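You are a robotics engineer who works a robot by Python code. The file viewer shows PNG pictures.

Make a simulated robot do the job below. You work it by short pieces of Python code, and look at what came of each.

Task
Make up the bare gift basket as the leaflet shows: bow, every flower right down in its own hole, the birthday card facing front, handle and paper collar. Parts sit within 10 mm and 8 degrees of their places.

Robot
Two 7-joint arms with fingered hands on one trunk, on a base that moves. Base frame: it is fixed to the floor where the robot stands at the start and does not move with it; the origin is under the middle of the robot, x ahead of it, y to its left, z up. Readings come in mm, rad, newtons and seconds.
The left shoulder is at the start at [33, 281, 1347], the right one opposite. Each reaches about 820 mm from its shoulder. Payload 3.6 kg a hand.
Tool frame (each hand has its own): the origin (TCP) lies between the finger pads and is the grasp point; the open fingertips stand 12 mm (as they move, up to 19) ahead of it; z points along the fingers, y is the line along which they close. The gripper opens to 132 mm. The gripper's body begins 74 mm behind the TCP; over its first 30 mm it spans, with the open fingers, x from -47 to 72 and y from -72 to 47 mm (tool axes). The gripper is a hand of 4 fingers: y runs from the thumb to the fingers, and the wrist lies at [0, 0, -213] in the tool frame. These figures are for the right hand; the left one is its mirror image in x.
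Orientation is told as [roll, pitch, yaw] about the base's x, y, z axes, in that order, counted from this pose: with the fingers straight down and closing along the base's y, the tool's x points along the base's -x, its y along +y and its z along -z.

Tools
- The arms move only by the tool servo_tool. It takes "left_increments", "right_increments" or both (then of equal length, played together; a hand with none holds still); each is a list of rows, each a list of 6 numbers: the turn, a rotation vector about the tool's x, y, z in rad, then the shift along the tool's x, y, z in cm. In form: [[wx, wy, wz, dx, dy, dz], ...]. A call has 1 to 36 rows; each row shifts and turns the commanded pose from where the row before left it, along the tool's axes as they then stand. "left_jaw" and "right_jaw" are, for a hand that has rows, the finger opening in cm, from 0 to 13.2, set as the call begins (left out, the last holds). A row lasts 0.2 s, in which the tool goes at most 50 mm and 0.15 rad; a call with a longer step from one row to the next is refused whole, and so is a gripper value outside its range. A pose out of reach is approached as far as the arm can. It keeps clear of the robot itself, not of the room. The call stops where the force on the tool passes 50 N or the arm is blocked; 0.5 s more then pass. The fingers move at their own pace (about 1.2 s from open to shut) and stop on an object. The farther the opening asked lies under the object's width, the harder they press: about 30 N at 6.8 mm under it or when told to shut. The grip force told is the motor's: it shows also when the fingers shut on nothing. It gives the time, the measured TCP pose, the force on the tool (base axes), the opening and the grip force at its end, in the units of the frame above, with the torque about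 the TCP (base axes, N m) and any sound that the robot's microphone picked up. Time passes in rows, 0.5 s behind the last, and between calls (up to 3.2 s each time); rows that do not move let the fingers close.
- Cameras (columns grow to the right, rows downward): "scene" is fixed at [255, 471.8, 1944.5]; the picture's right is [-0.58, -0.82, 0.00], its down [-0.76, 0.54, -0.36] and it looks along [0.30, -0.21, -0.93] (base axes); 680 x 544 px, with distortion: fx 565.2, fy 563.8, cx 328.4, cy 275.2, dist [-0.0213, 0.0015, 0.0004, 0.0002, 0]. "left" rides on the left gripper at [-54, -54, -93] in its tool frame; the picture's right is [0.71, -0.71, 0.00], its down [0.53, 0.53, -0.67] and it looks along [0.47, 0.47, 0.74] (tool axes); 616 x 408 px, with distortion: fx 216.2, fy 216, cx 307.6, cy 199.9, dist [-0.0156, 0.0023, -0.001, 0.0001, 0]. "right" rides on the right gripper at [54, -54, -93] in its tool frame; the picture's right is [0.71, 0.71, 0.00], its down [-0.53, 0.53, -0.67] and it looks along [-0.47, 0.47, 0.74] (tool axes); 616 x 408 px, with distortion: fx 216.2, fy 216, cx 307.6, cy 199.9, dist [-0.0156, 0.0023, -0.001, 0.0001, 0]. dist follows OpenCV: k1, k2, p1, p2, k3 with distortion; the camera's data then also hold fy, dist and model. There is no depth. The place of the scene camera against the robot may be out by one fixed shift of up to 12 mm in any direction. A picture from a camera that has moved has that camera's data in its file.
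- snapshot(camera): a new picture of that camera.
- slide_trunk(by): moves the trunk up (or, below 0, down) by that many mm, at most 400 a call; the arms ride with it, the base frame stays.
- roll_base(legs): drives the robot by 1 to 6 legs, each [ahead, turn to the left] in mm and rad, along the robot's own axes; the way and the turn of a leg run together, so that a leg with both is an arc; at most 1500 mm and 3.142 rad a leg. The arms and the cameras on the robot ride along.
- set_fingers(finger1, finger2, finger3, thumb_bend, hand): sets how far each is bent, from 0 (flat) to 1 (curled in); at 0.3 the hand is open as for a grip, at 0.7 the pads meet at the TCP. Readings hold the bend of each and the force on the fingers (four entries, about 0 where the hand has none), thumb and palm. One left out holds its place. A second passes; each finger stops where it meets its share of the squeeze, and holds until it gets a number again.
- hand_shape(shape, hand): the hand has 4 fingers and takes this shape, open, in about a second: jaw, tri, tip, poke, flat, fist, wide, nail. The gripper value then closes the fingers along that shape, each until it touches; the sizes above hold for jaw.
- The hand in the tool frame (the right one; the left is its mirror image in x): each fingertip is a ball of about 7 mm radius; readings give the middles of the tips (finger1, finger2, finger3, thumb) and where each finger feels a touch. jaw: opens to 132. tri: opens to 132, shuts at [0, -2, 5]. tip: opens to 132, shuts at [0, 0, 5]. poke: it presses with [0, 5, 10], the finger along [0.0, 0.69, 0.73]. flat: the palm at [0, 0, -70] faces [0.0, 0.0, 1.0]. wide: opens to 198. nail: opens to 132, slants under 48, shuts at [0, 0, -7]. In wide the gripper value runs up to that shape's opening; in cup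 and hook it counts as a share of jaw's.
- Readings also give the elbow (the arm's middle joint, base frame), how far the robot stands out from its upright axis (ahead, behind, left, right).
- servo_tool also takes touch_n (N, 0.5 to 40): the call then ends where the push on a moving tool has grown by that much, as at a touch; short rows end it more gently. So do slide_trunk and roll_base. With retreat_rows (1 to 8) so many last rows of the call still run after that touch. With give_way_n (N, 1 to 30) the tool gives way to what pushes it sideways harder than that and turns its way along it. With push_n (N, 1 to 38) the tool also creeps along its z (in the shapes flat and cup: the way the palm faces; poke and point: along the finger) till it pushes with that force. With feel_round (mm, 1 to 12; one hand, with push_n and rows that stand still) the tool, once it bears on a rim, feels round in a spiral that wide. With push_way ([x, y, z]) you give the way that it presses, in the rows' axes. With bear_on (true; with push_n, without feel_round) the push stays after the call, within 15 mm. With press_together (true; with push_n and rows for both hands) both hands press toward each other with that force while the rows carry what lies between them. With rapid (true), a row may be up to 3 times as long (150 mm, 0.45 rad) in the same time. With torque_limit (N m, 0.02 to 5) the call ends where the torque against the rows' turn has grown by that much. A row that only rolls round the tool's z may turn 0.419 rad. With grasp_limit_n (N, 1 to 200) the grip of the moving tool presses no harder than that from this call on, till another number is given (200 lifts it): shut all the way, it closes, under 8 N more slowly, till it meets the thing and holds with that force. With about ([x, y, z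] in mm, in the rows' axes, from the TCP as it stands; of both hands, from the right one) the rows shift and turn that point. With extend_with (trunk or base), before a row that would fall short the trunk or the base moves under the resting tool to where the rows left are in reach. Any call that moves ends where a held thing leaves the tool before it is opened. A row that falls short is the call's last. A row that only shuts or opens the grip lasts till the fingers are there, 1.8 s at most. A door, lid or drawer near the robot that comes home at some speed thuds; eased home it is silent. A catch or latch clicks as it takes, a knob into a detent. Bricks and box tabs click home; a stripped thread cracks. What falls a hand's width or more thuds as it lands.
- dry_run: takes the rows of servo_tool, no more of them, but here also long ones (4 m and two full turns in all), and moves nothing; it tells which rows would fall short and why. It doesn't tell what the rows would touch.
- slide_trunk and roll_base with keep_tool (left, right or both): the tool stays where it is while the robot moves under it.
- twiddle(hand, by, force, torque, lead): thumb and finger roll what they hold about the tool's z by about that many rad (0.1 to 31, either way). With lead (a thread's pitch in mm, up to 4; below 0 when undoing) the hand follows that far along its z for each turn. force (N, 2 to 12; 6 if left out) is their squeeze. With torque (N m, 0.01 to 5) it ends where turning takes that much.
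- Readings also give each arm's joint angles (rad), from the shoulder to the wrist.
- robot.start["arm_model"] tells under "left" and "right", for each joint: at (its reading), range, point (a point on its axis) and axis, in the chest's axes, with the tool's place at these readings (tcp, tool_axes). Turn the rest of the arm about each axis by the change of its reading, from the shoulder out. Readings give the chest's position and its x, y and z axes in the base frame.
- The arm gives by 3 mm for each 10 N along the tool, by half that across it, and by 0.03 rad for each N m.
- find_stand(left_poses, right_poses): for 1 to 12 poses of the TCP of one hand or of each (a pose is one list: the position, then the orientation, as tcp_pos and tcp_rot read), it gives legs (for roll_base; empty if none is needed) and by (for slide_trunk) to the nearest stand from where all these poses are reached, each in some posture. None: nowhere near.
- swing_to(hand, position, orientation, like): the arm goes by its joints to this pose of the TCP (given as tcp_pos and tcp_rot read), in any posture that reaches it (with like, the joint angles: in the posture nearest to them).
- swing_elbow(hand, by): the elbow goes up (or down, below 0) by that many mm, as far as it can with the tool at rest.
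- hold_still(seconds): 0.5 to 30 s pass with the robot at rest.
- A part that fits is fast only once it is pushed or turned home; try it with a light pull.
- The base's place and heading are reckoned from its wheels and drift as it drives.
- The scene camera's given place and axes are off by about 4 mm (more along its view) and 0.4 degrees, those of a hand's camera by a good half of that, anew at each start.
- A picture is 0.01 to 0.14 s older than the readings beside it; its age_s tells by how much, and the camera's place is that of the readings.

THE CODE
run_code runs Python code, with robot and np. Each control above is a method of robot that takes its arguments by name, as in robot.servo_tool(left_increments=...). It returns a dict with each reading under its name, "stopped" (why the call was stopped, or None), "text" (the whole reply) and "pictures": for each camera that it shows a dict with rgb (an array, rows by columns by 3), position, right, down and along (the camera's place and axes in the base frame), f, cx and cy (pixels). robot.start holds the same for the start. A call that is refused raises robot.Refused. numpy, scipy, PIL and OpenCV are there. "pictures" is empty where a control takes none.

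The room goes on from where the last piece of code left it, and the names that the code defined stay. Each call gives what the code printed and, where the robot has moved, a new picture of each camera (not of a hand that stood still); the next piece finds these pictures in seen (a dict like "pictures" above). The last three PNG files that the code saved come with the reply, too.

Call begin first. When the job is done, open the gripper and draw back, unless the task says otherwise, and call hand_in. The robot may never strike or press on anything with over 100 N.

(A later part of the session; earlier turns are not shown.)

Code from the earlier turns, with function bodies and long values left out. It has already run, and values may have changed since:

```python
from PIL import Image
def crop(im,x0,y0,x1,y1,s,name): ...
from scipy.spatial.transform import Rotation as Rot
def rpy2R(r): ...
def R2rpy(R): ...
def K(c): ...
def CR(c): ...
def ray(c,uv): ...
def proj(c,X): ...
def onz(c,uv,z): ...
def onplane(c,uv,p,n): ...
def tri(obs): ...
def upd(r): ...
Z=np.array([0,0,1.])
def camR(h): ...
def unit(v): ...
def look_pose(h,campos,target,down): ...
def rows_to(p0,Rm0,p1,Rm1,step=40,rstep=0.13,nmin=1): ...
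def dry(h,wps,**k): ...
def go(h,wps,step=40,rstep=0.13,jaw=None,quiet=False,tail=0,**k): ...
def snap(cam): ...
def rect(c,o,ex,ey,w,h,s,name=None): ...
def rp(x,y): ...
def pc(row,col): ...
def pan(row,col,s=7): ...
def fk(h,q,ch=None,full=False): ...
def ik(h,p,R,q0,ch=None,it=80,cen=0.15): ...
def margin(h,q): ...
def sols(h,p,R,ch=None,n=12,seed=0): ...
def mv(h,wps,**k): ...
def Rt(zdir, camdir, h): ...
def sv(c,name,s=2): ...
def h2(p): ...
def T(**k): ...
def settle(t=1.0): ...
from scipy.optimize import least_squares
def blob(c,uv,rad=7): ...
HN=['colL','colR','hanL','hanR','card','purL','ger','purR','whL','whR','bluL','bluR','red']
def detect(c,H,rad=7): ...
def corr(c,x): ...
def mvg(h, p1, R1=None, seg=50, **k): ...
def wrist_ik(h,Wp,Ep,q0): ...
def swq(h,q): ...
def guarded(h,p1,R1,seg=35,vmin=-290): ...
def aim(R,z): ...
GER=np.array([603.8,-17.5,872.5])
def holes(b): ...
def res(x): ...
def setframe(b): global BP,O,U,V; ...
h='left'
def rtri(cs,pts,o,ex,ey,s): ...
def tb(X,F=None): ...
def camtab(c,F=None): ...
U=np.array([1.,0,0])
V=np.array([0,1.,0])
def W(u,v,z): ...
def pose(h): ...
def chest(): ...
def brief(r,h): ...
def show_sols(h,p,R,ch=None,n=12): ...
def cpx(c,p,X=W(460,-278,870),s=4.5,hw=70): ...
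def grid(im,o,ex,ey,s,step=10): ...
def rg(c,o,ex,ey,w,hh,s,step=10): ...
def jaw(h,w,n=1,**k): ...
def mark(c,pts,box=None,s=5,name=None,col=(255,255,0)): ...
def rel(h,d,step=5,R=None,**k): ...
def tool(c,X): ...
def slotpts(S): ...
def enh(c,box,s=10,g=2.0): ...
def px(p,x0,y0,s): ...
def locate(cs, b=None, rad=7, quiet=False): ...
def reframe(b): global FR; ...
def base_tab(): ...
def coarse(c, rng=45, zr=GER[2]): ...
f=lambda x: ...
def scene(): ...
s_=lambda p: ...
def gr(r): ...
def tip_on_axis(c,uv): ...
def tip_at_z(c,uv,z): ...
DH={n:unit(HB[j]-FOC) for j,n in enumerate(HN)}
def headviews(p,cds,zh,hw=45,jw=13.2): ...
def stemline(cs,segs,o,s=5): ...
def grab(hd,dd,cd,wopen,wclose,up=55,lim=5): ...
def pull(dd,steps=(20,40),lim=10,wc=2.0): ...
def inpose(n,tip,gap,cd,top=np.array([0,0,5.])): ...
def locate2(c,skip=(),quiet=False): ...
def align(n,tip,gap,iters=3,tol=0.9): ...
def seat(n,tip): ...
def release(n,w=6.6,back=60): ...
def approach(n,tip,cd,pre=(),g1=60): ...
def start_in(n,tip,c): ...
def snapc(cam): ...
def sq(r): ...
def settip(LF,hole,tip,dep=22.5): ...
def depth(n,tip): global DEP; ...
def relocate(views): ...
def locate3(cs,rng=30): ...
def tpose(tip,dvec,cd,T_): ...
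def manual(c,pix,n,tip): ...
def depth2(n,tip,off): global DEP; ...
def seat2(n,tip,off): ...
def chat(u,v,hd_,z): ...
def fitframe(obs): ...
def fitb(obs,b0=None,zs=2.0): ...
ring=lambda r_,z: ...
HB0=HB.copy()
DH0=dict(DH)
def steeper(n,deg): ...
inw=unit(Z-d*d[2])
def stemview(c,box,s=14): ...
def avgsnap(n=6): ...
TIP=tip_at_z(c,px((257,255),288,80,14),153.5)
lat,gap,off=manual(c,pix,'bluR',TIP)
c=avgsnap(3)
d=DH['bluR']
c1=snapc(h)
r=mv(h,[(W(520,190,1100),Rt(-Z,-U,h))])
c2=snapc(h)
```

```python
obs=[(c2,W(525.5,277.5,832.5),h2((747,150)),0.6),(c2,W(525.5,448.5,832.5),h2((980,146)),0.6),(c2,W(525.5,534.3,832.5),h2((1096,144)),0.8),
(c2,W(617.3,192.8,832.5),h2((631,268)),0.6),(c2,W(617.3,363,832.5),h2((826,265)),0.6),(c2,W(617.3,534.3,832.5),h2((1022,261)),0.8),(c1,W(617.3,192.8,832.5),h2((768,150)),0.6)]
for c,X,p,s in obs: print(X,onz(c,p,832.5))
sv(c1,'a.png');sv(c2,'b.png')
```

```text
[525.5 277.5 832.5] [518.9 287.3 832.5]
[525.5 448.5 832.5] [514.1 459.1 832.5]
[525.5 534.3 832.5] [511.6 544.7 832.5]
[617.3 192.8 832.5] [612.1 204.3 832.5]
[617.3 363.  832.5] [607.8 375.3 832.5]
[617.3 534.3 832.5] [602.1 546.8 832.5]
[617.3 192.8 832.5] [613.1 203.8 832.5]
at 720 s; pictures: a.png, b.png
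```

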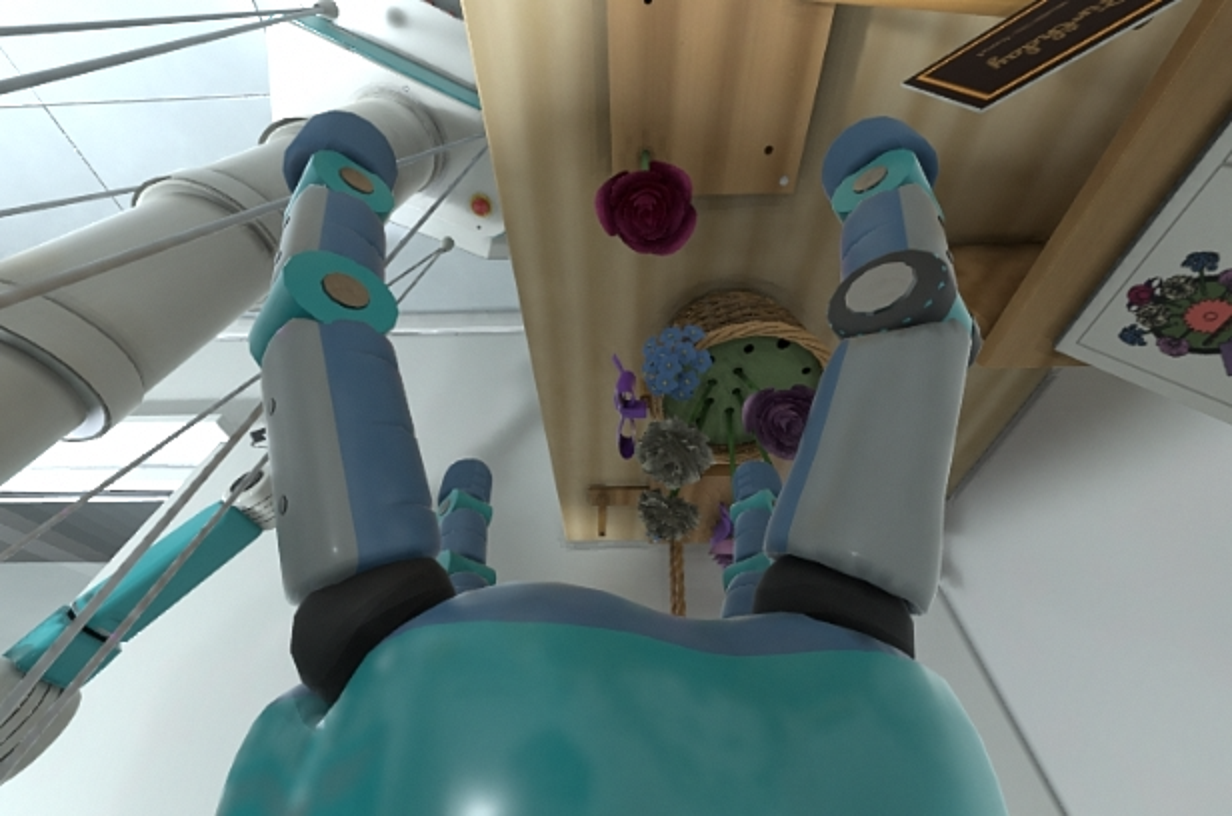

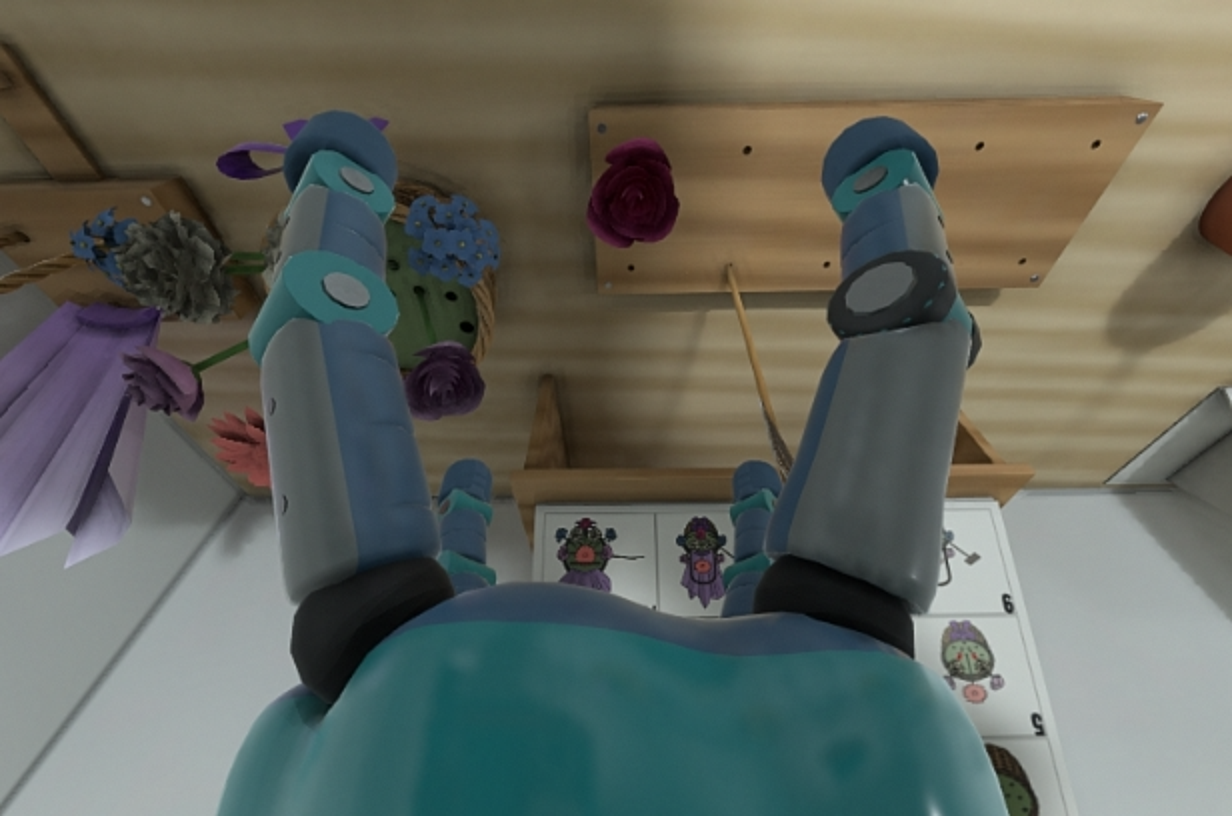

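```python
b=fitframe(obs)
Rz=Rot.from_euler('z',b[3]).as_matrix()
def newc(X): return (np.array(X)-b[:3])@Rz+GER
hr,res=tri([(c1,h2((646,207))),(c2,h2((636,192)))]);print(newc(hr),res)
print(newc(onz(c1,h2((646,155)),832.5)))
for k,p in (('card',(748,348)),('hanL',(783,344)),('colL',(806,370))): print(k,newc(onz(c1,h2(p),872.5)),newc(onz(c1,h2(p),872.5))-HB0[HN.index(k)])
reframe(b)
print(pose(h),chest())
print(HB0-GER)
```

```text
frame off [ 0.9 11.6  0.9] yaw 1.59 res [-0.2 -0.6 -0.5 -0.6 -0.1 -0.3  0.4  0.6 -0.2  0.3 -0.5  0.8 -0.3 -0.9  0.9]
[521.2 191.5 946.8] [1.5 1.5]
[528.2 191.  831.6]
card [619.7  43.  871.6] [13.3 10.1 -0.9]
hanL [650.1  46.5 871.6] [13.   7.8 -0.9]
colL [678.3  16.6 871.6] [12.8  9.6 -0.9]
(array([ 524.8,  179.4, 1098.4]), array([[ 0.7,  0.7,  0. ],
       [ 0.7, -0.7, -0. ],
       [ 0. ,  0. , -1. ]])) (array([  76.1,   93.8, 1394.2]), array([[ 0.9,  0.4, -0. ],
       [-0.4,  0.9,  0. ],
       [ 0. ,  0. ,  1. ]]))
[[ 61.6  24.5   0. ]
 [ 61.6 -24.5   0. ]
 [ 33.3  56.2   0. ]
 [ 33.3 -56.2   0. ]
 [  2.6  50.4   0. ]
 [ -2.9  25.3   0. ]
 [  0.    0.    0. ]
 [ -2.9 -25.3   0. ]
 [-24.8  12.1   0. ]
 [-24.8 -12.1   0. ]
 [-30.5  39.    0. ]
 [-30.5 -39.    0. ]
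 [-47.7   0.    0. ]]
at 720 s; pictures: none, as the robot has not moved
```

```python
BPOSE=np.r_[GER+W(12.7,12,0),0.];HB=holes(BPOSE)
r=mv(h,[(W(520,188,1098),None)],jaw=10.5,quiet=True,tail=2)
PV,o=headviews(W(520,188,1020),[-U,V],955,jw=10.5)
sv(PV[1],'b.png')
```

```text
stop: None | pos [ 519.7  189.8 1018.8] F [ 0.2 -0.6  0.4] w 104.1 g 0.1 elb [ 523.  440. 1383.] q [1.19, 1.1, -1.69, 2.03, 1.25, -1.06, -0.66]
at 726 s; pictures: scene, left, a.png, b.png
```

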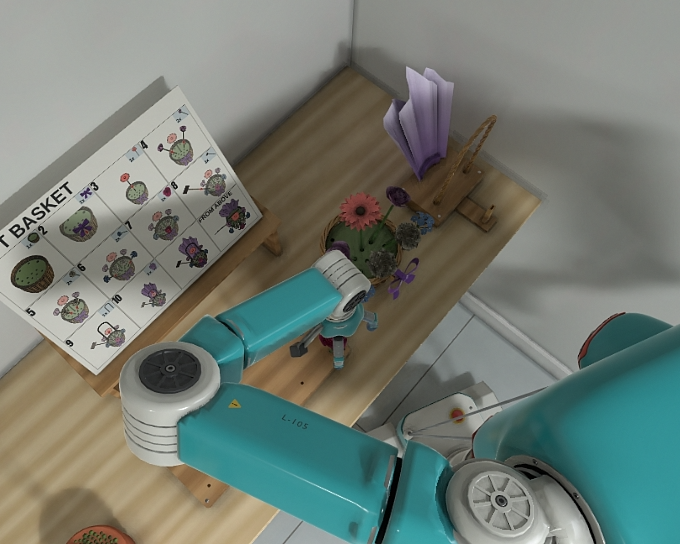

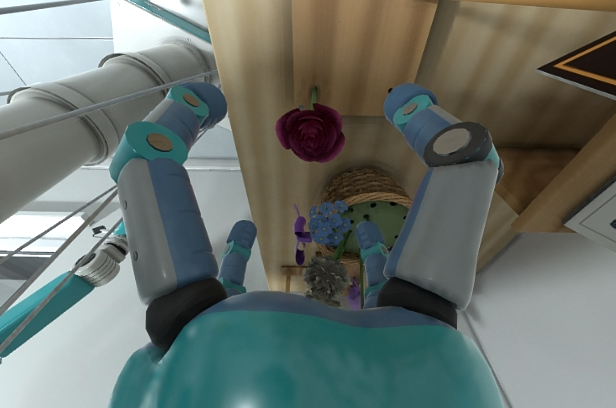

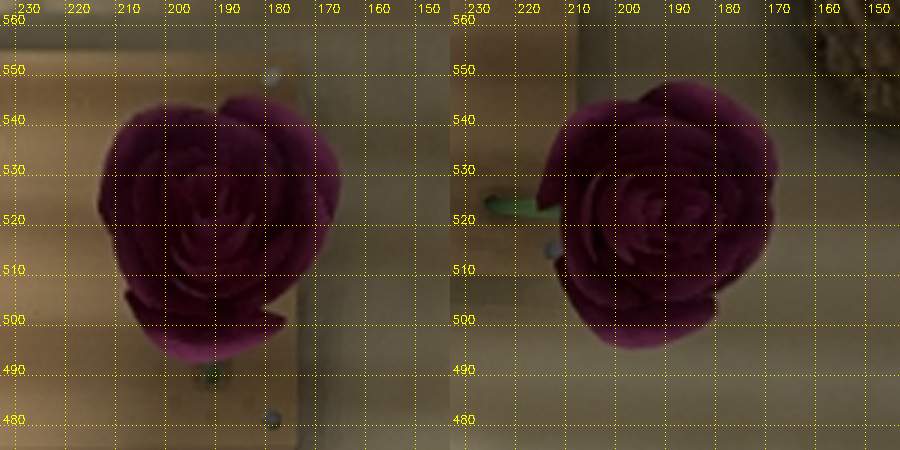

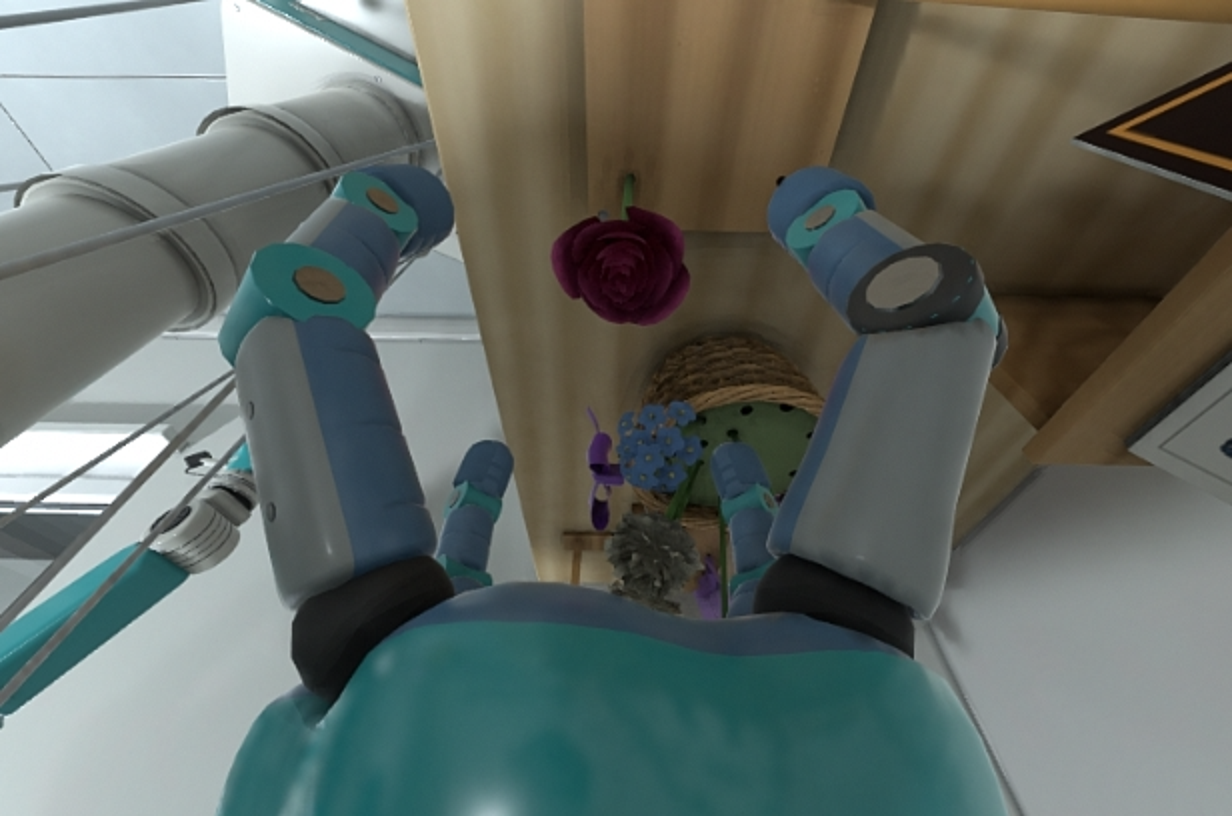

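```python
n='red';DH[n]=DH0[n].copy();d=DH0[n];upv=unit(Z-d*d[2])
T0=np.array([0,0,148.])
for cd in (upv+V,upv-V):
    p,R=inpose(n,T0,-35,cd);print('final',p)
    p2,R2=inpose(n,T0,30,cd)
    for w in ([(W(522,189,1010),Rt(-Z,V,h)),(W(470,150,1060),Rt(-Z,U+V,h)),(p2,R2),(p,R)],):
        print(dry(h,w)['text'][:600])
    show_sols(h,p,R)
```

```text
final [497.   -5.5 959.8]
every row is in reach
left fingertips at the last pose, as now bent (base frame): [[475.0, 160.0, 958.0], [443.0, 93.0, 920.0], [498.0, 45.0, 958.0], [531.0, 112.0, 995.0]]
   [1.16, 0.27, -1.81, 1.61, 0.55, -1.53, -0.8] m 0.47 elb [ 485.  211. 1272.]
   [0.25, -0.01, -0.8, 1.59, -0.49, -1.57, -1.87] m 0.39 elb [ 289.  274. 1099.]
   [1.24, 0.24, -1.91, 1.61, -2.51, 1.48, 2.43] m 0.35 elb [ 487.  194. 1292.]
final [497.   -5.5 959.8]
every row is in reach
left fingertips at the last pose, as now bent (base frame): [[531.0, 112.0, 995.0], [475.0, 160.0, 957.0], [442.0, 93.0, 920.0], [498.0, 45.0, 958.0]]
   [1.33, 0.2, -2.01, 1.6, 0.71, -1.41, -2.2] m 0.56 elb [ 485.  175. 1314.]
   [0.07, -0.23, -0.57, 1.58, -0.75, -1.39, 2.59] m 0.17 elb [ 215.  243. 1098.]
   [1.34, 0.2, -2.01, 1.6, -2.43, 1.41, 0.94] m 0.43 elb [ 485.  174. 1315.]
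   [0.95, 0.3, -1.58, 1.61, -2.81, 1.64, 0.55] m 0.06 elb [ 467.  246. 1221.]
   [0.07, -0.22, -0.58, 1.58, 2.4, 1.4, -0.54] m 0.18 elb [ 218.  244. 1098.]
at 726 s; pictures: scene
```

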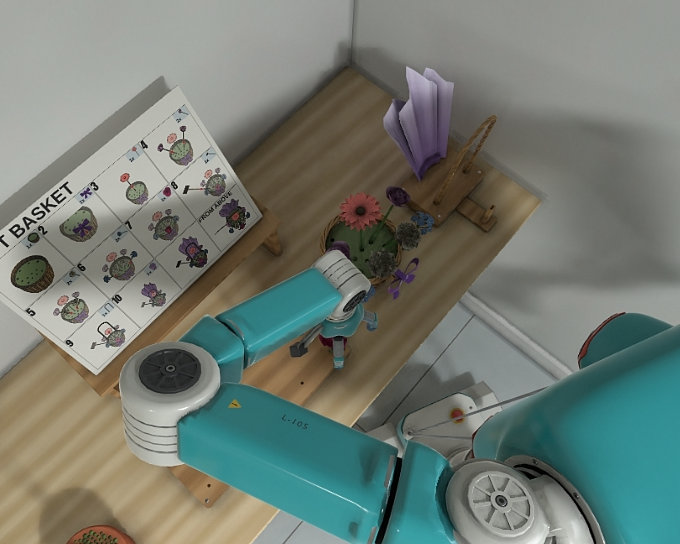

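```python
hd=W(522,189.3,954);dd=unit(hd-W(525,192.5,832.5))
r=grab(hd,dd,V,8.0,3.0,up=50);print(sq(r))
```

```text
stop: None | pos [523.  188.9 959.1] F [-0.9 -0.7 -0.8] w 79.8 g 0.0 elb [ 522.  418. 1345.] q [1.09, 0.99, -1.72, 1.89, 1.12, -1.01, -0.63]
   err [ 1.1 -0.3  0.1] [-0.2 -0.2 -0.1]
stop: None | pos [523.3 188.7 959.2] F [ 0.7 -0.5  0.5] w 48.0 g 5.1 elb [ 524.  420. 1344.] q [1.09, 0.99, -1.72, 1.89, 1.12, -1.01, -0.63]
 w 48.0 tips [[-29.6, 0.6, 5.4], [-0.6, 30.0, 5.1], [30.7, -0.7, 5.0], [-0.1, -30.3, 6.2]] 
 F [4.0, 4.3, 3.7, 0.1, 4.2, 0.0] touch [[-26.1, -1.0, 4.1], [1.0, 26.4, 4.9], [25.2, 0.6, 4.1], [-0.9, -24.9, 4.6]]
-1.0000000000000002
at 732 s; pictures: scene, left
```

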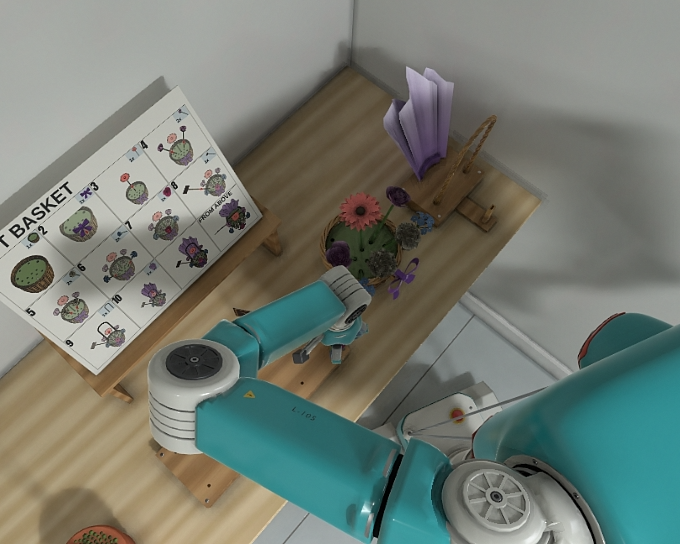

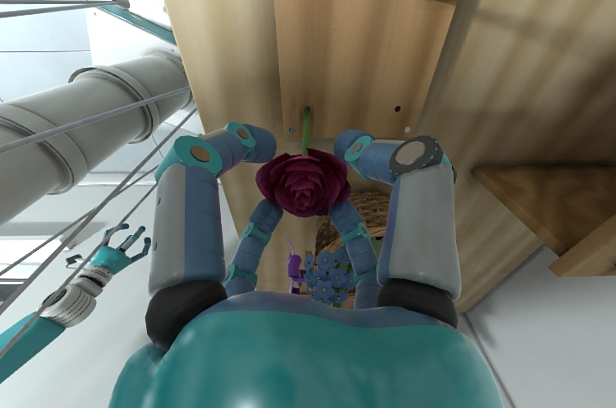

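```python
r=jaw(h,6.2,3);r=rel(h,dd*3,step=3,tail=1);r=jaw(h,3.0,8,grasp_limit_n=5);brief(r,h);gr(r);print(sq(r))
```

```text
stop: None | pos [523.4 187.3 961.7] F [0.1 0.5 0.2] w 61.4 g 0.1 elb [ 523.  419. 1343.] q [1.1, 1.0, -1.72, 1.9, 1.12, -1.02, -0.63]
   err [ 0.2 -1.3 -0.6] [-0.1  0.   0.1]
stop: None | pos [523.5 187.4 961.6] F [ 0.2 -0.5  0.1] w 47.3 g 4.7 elb [ 523.  419. 1343.] q [1.1, 0.99, -1.72, 1.9, 1.12, -1.02, -0.63]
 w 47.3 tips [[-30.0, 0.4, 4.3], [0.2, 31.3, 4.8], [30.3, 0.0, 5.7], [-0.6, -29.3, 5.0]] 
 F [4.3, 4.7, 4.0, 0.0, 4.9, 0.0] touch [[-26.0, -1.7, 5.2], [0.0, 25.8, 4.9], [26.1, 1.3, 5.1], [-0.7, -24.8, 5.0]]
0.10000000000000009
at 737 s; pictures: scene, left
```

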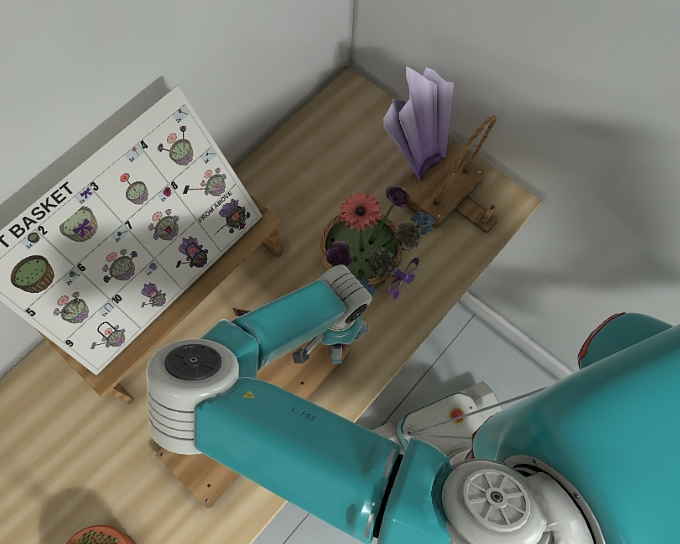

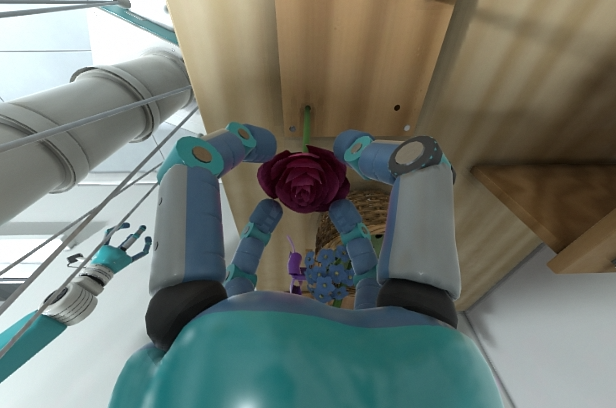

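```python
LF=pull(dd,wc=3.0)
```

```text
stop: None | pos [523.  187.6 982.4] F [ 0.3  0.5 -0.9] w 47.4 g 9.9 elb [ 527.  422. 1357.] q [1.14, 1.02, -1.73, 1.95, 1.16, -1.04, -0.62]
   err [0.  0.8 0.8] [0. 0. 0.]
stop: None | pos [ 521.2  187.  1022. ] F [ 0.4 -0.1 -0.3] w 47.4 g 9.3 elb [ 526.  428. 1381.] q [1.21, 1.08, -1.7, 2.04, 1.22, -1.09, -0.62]
   err [-0.9  0.4 -0.4] [0.  0.1 0.1]
 w 47.4 tips [[-30.0, 0.4, 4.3], [0.4, 29.5, 5.1], [30.3, 0.0, 5.7], [-0.6, -29.3, 5.0]] 
 F [8.7, 8.8, 8.3, 0.0, 8.9, 0.0] touch [[-25.9, -0.7, 4.2], [0.8, 26.6, 4.8], [26.3, 1.4, 2.7], [-1.1, -25.2, 4.9]]
at 740 s; pictures: scene, left, a.png
```

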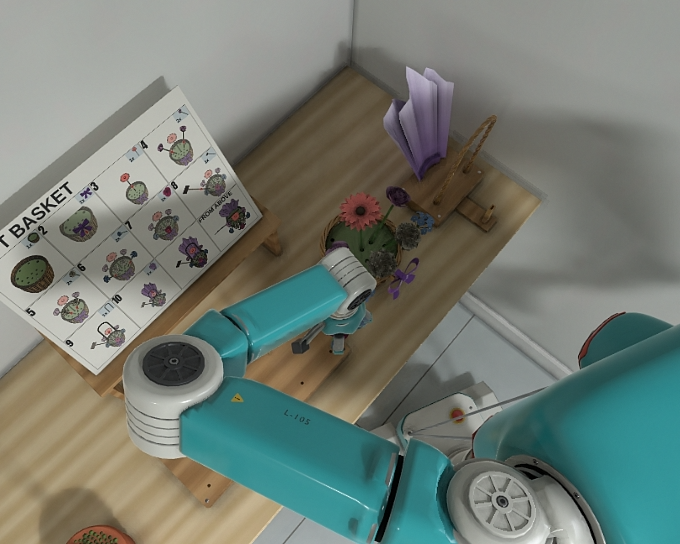

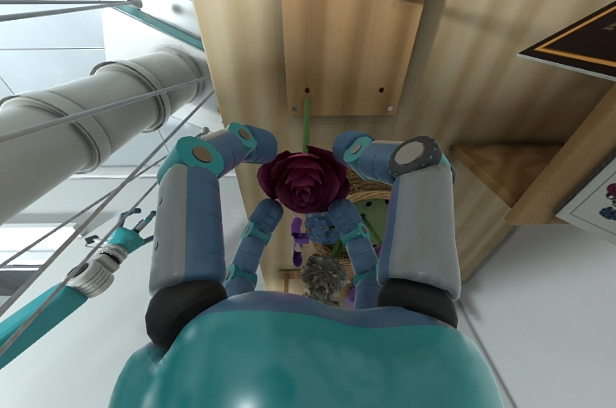

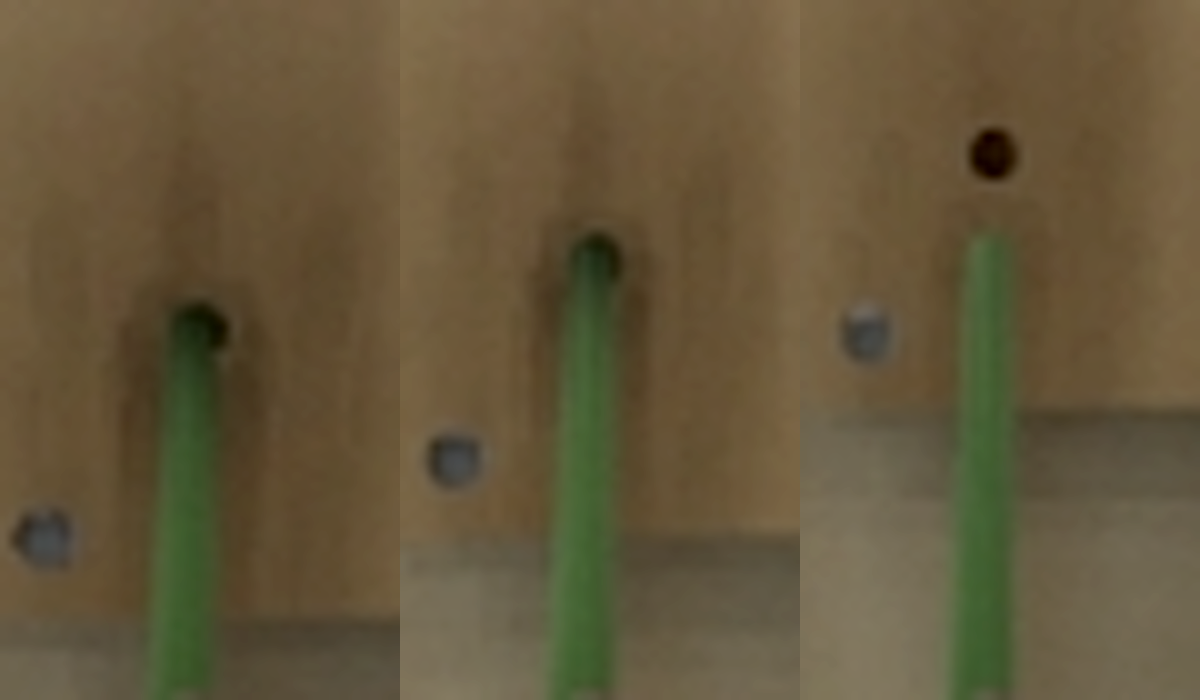

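```python
TIP=settip(LF,(200,328),(188,248))
n='red';steeper(n,2.5);d=DH[n];upv=unit(Z-d*d[2]);cd=upv+V
pA,RA=inpose(n,TIP,135,cd);pA=pA+upv*8
print('tip at',pA+RA@TIP,pA)
w=[(W(470,187,1060),Rt(-Z,U+V,h)),(W(pA[0],150,pA[2]),RA),(pA,RA)]
print(dry(h,w)['text'])
```

```text
[ -1.   -1.2 129.5] [ -0.9   0.9 159.8] [ -2.5  -0.8 152. ]
tip at [494.1  -5.5 985.2] [ 402.7   -5.4 1106.8]
left hand would fall short: row 5, 6 (row 5: joint 4 at its end (1 is at the shoulder); short by 35.0 mm and 0.244 rad; another posture of the arm reaches the last pose; with extend_with the robot looks for a place from which the rows are in reach)
left fingertips at the last pose, as now bent (base frame): [[391.0, 113.0, 1102.0], [373.0, 79.0, 1085.0], [403.0, 55.0, 1103.0], [419.0, 89.0, 1120.0]]
at 740 s; pictures: scene
```

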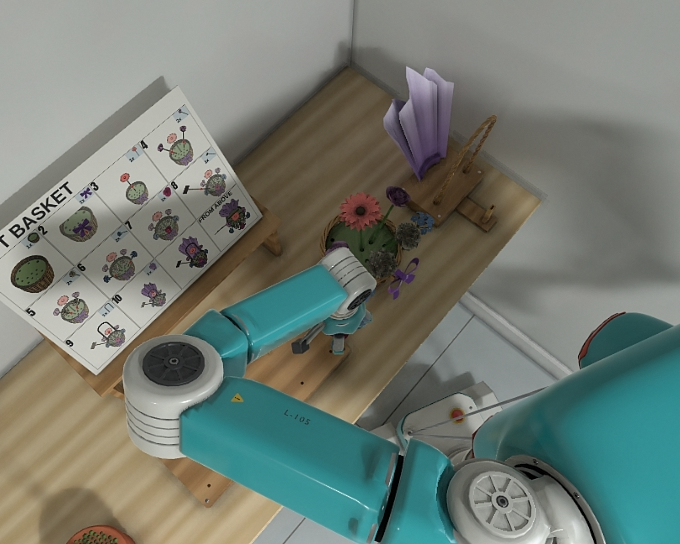

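```python
dh=unit(d+Z)
w=[(W(470,175,1040),Rt(-Z,U+V,h)),(W(430,60,1062),Rt(-dh,unit(Z-dh*dh[2])+V,h)),(W(484,-5.5,962)-RA@TIP,RA)]
t=dry(h,w)['text'];print(t)
if 'every row is in reach' in t:
    r=mv(h,w,step=25,rstep=0.1,tail=2);gr(r);c=avgsnap(4)
    Image.fromarray(mark(c,np.vstack([HB,c['tp']+c['tR']@TIP]),(228,40,388,170),7)).save('a.png')
```

```text
every row is in reach
left fingertips at the last pose, as now bent (base frame): [[381.0, 111.0, 1079.0], [363.0, 77.0, 1062.0], [393.0, 53.0, 1080.0], [410.0, 87.0, 1097.0]]
stop: None | pos [ 393.1   -6.5 1081.6] F [ 0.   0.2 -0.9] w 47.4 g 10.5 elb [ 484.  146. 1374.] q [1.52, 0.18, -1.76, 2.02, 0.96, -1.74, -0.47]
   err [ 0.5 -1.1 -1.9] [0.3 0.1 0.4]
 w 47.4 tips [[-30.0, 0.4, 4.3], [0.4, 29.5, 5.1], [30.3, 0.0, 5.7], [-0.6, -29.3, 5.0]] 
 F [8.6, 8.9, 8.3, 0.0, 8.8, 0.1] touch [[-25.9, -1.8, 4.2], [0.1, 26.0, 5.5], [25.5, 0.9, 3.7], [-0.8, -24.5, 4.8]]
at 745 s; pictures: scene, left, a.png
```

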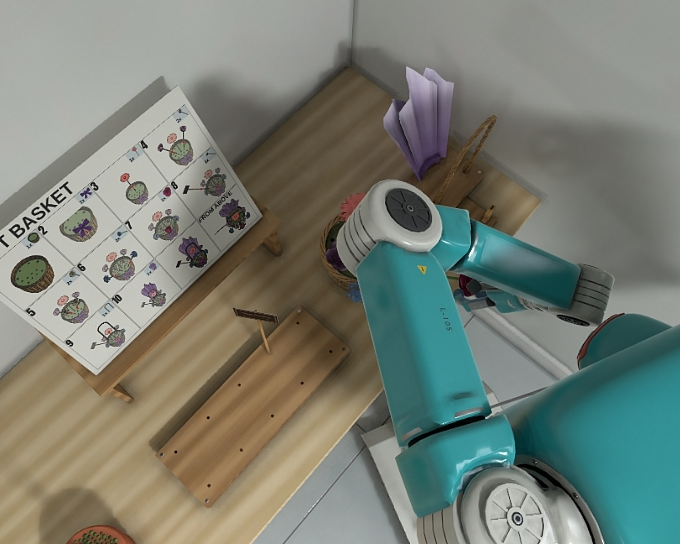

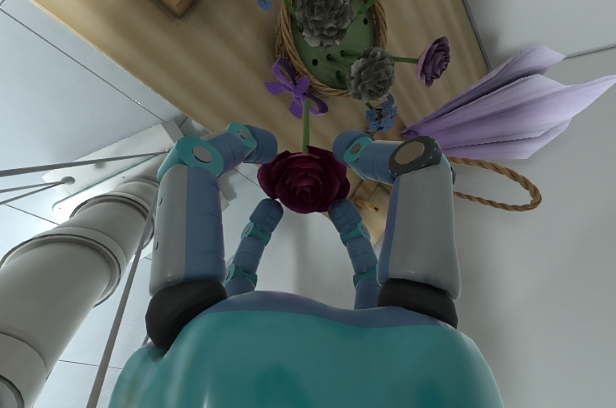

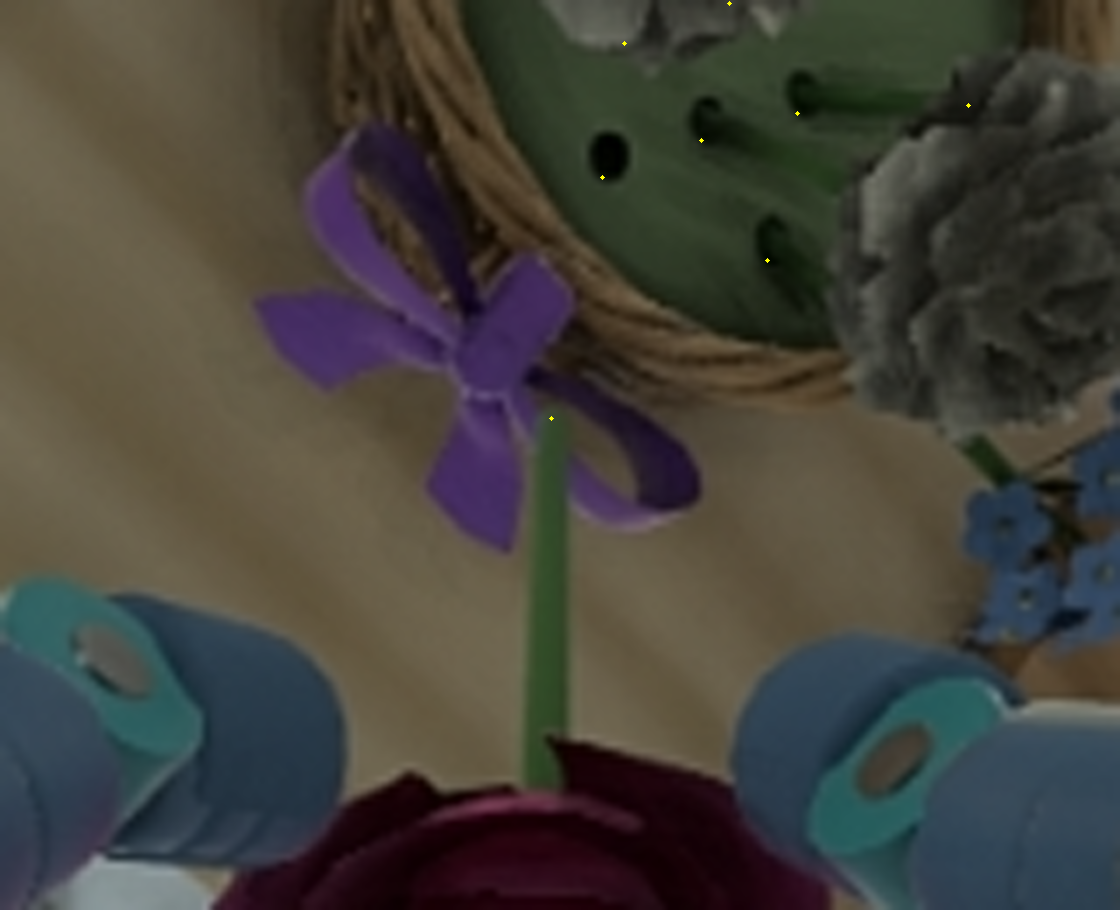

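```python
P=lambda p: px(p,228,40,7)
lat,gap,off=manual(c,{'red':P((609,156)),'whR':P((706,118)),'purR':P((802,92)),'bluR':P((772,240))},n,TIP)
def totip(g,o_up,off,step=10,tn=2.5):
    d=DH[n];upv=unit(Z-d*d[2]);p,R=inpose(n,TIP,g,cd)
    return mv(h,[(p+off+upv*o_up,R)],step=step,touch_n=tn,tail=1)
r=totip(85,14,off)
if not r['stopped']: r=totip(40,12,off)
c=avgsnap(4);Image.fromarray(mark(c,np.vstack([HB+off,c['tp']+c['tR']@TIP]),(258,40,378,140),9)).save('a.png')
```

```text
off [ 4.2  1.7 -0.1] res 0.6 lateral [13.7  1.4 10.3] gap 125.2
stop: None | pos [ 441.9   -2.9 1071.6] F [ 0.  -0.3 -0.3] w 47.4 g 9.4 elb [ 503.  175. 1379.] q [1.51, 0.29, -1.81, 1.98, 0.9, -1.63, -0.57]
   err [0.1 0.8 1.4] [-0.  -0.2 -0.2]
stop: None | pos [ 468.8   -4.6 1033.9] F [-0.3 -0.6 -0.4] w 46.6 g 10.2 elb [ 504.  183. 1361.] q [1.45, 0.29, -1.87, 1.87, 0.82, -1.54, -0.61]
   err [ 1.6 -0.8  0.8] [-0.  -0.2 -0.2]
at 749 s; pictures: scene, left, a.png
```

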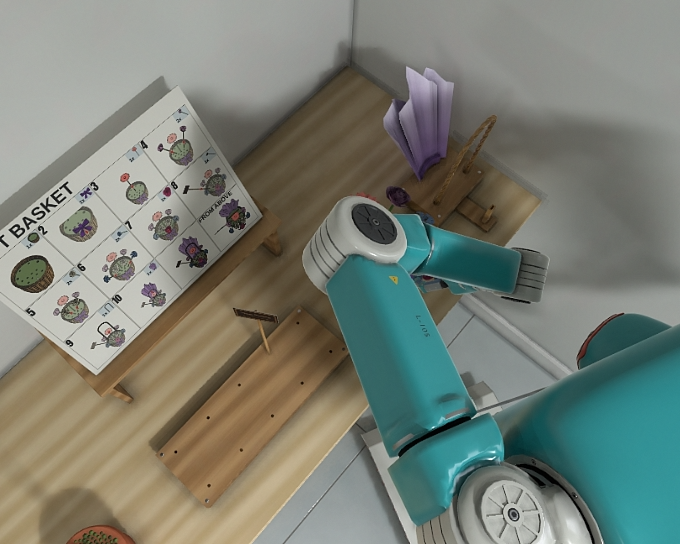

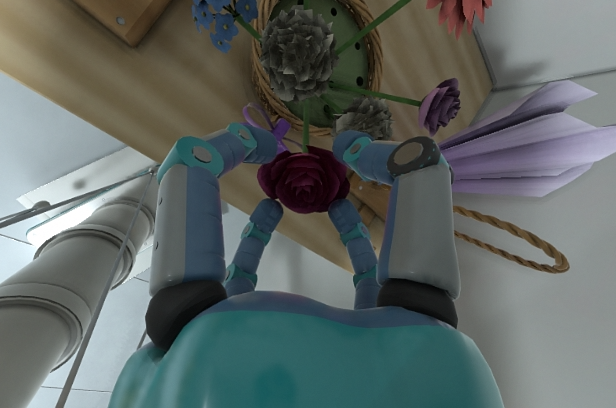

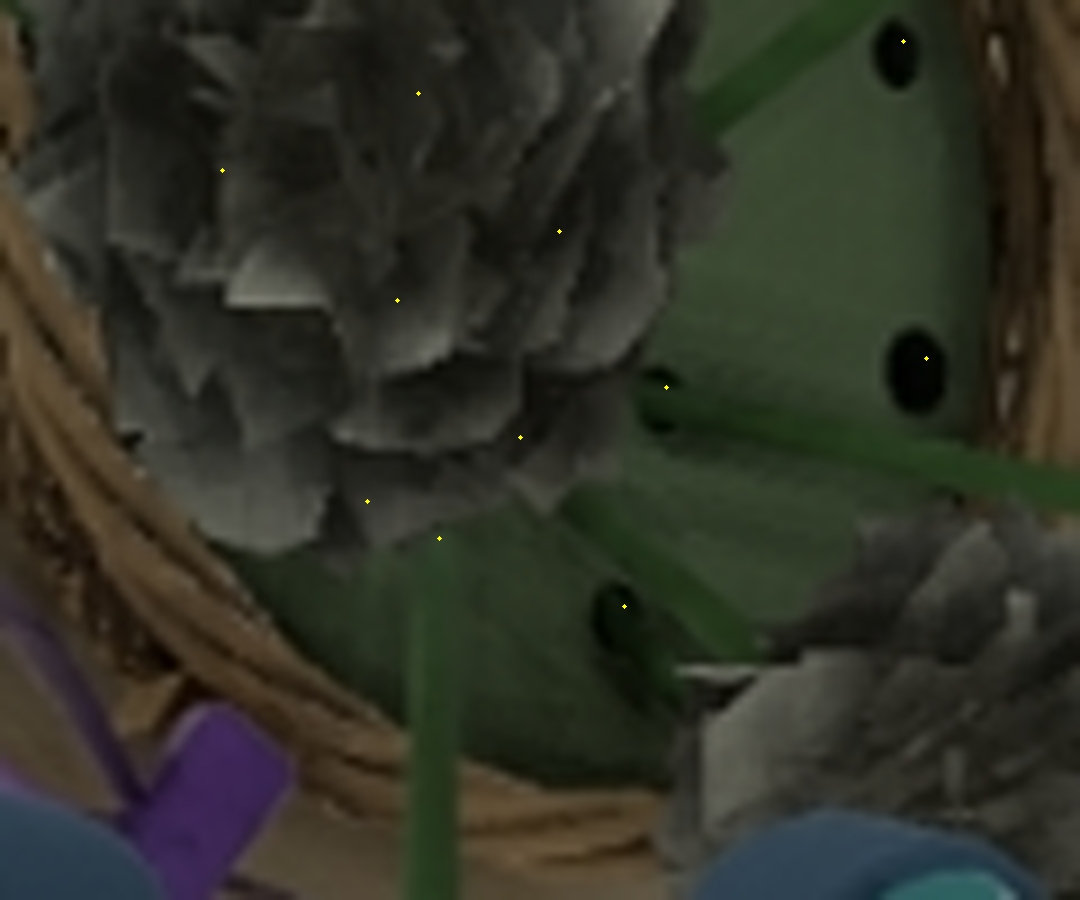

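```python
P=lambda p: px(p,258,40,9)
lat,gap,off=manual(c,{'colL':P((897,54)),'colR':P((917,371)),'purR':P((660,400)),'bluR':P((619,617))},n,TIP)
r=totip(22,7,off,step=5)
if not r['stopped']: r=totip(10,2,off,step=4)
c=avgsnap(6);Image.fromarray(mark(c,np.vstack([HB+off,c['tp']+c['tR']@TIP]),(258,40,378,140),9)).save('a.png')
Image.fromarray(stemview(c,(288,80,328,130))).save('b.png')
```

```text
off [ 25.6 -36.3 -46.2] res 38.7 lateral [-18.6 -36.8 -14. ] gap 90.7
stop: stopped in row 9 (left hand): the force on the tool changed by as much as was asked; the commanded pose now lies on the row's line, as far along as the tool got | pos [ 479.1  -21.4 1003.1] F [-0.1 -1.   0.5] w 46.6 g 10.2 elb [ 494.  174. 1338.] q [1.4, 0.24, -1.9, 1.72, 0.78, -1.47, -0.66]
   err [-16.3  20.3  33.4] [-0.  -0.2 -0.1]
at 752 s; pictures: scene, left, a.png, b.png
```

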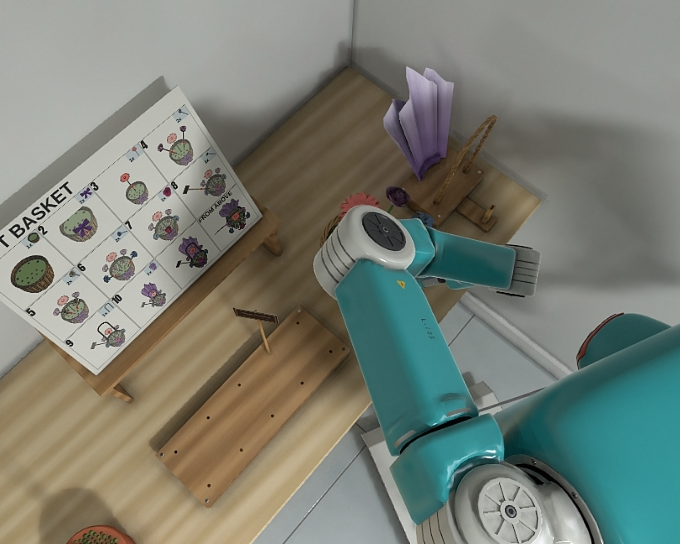

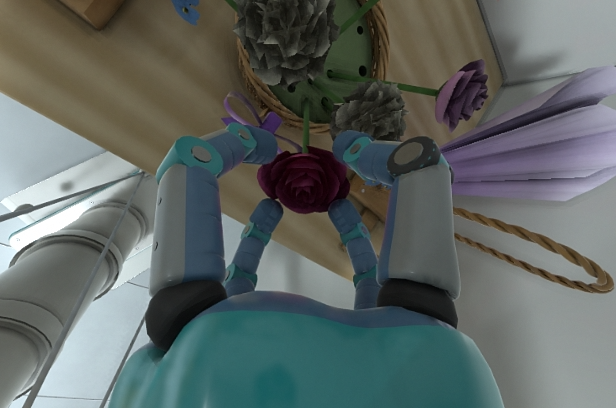

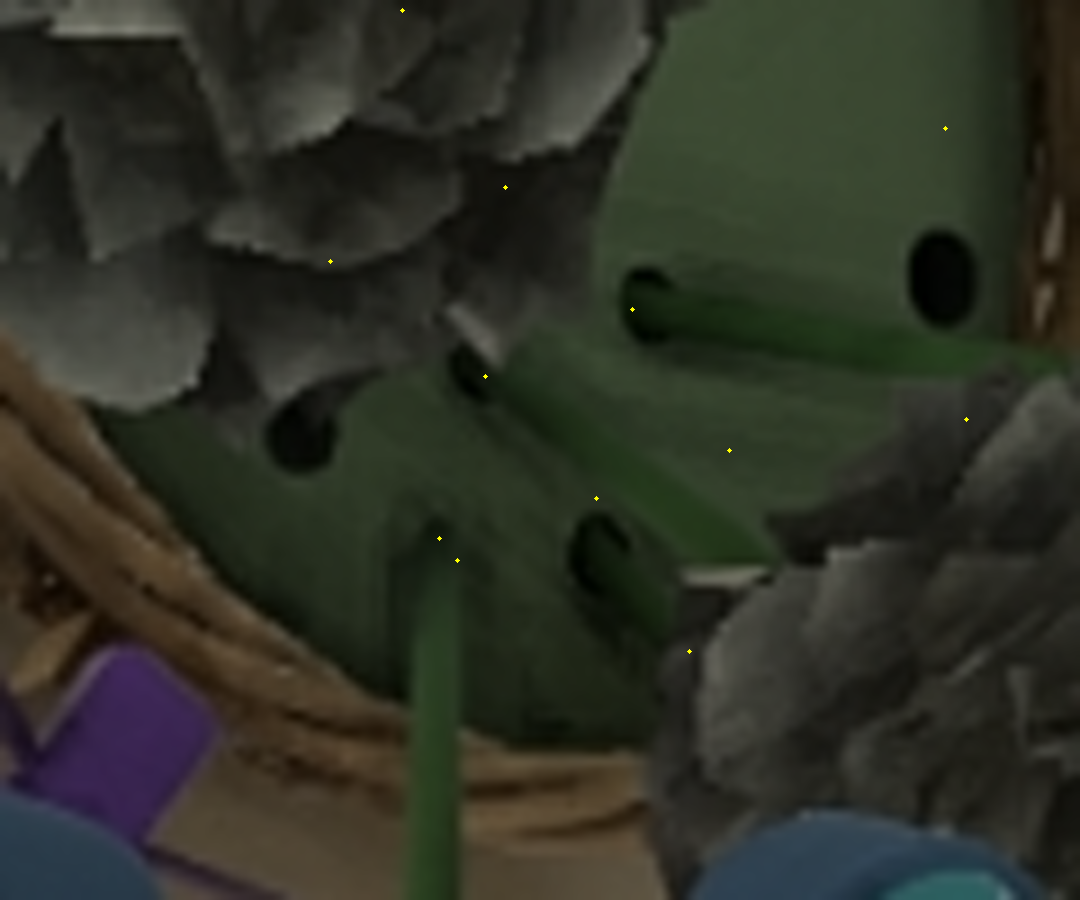

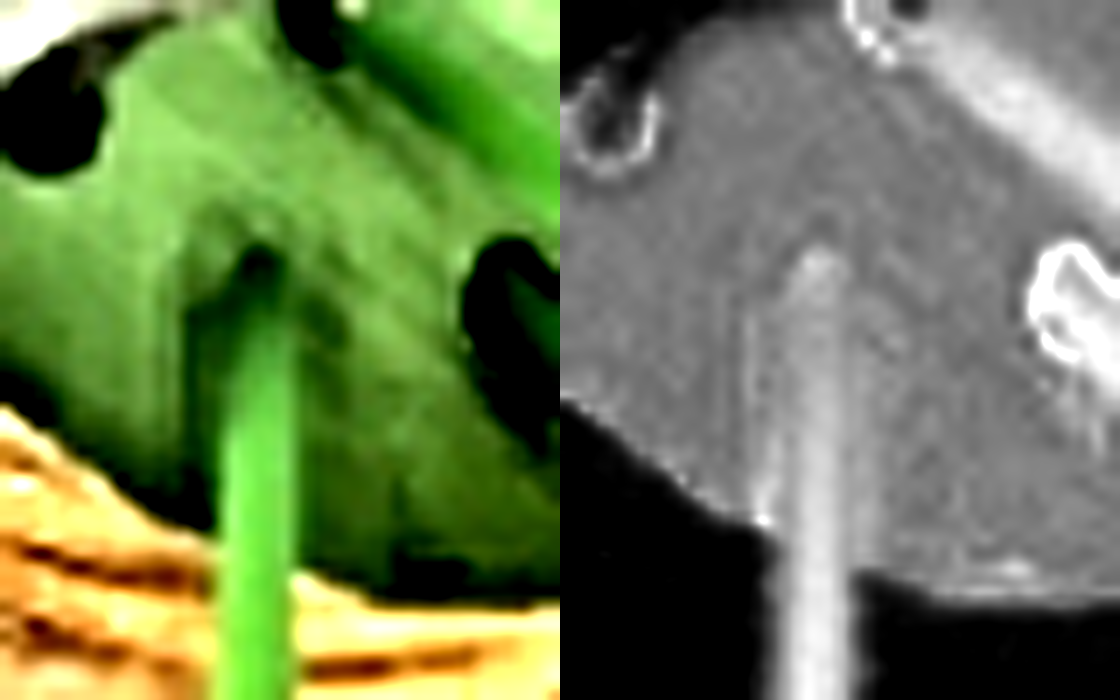

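```python
_manual=manual
def manual(c,pix,n,tip):
    f=lambda x: np.concatenate([(proj(c,HB[HN.index(k)]+x)[0]-p)/0.4 for k,p in pix.items()]+[[x[2]/1.5]])
    s=least_squares(f,np.zeros(3))
    out=_manual(c,pix,n,tip)
    if np.abs(s.fun).max()>4 or np.linalg.norm(s.x)>12: raise RuntimeError('bad fit')
    return out
lat,gap,off=manual(c,{'red':P((301,436)),'hanR':P((942,277)),'purR':P((648,304)),'bluR':P((600,558))},n,TIP)
print(c['tp']+c['tR']@TIP)
```

```text
off [ 1.6 -0.3  0.2] res 0.7 lateral [-4.1 18.  -3.1] gap 8.9
[569.1 -23.8 882.9]
at 752 s; pictures: none, as the robot has not moved
```

```python
d=DH[n];upv=unit(Z-d*d[2])
r=rel(h,d*9,step=4,touch_n=3)
r=totip(17,2,off,step=4,tn=3)
c=avgsnap(6);Image.fromarray(mark(c,np.vstack([HB+off,c['tp']+c['tR']@TIP]),(258,40,378,140),9)).save('a.png')
Image.fromarray(stemview(c,(288,80,328,130))).save('b.png')
```

```text
stop: None | pos [ 475.5  -20.3 1010.2] F [-0.5  0.5  0.2] w 46.7 g 10.2 elb [ 495.  175. 1343.] q [1.41, 0.24, -1.88, 1.74, 0.8, -1.49, -0.66]
   err [ 1.8  1.1 -0.1] [0.  0.5 0.3]
stop: None | pos [ 469.8   -7.3 1008.1] F [ 0.3 -1.7 -0.9] w 46.7 g 9.8 elb [ 499.  179. 1340.] q [1.41, 0.26, -1.9, 1.8, 0.78, -1.51, -0.62]
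   err [-0.6 -1.7 -0.9] [-0.   0.1  0.1]
at 754 s; pictures: scene, left, a.png, b.png
```

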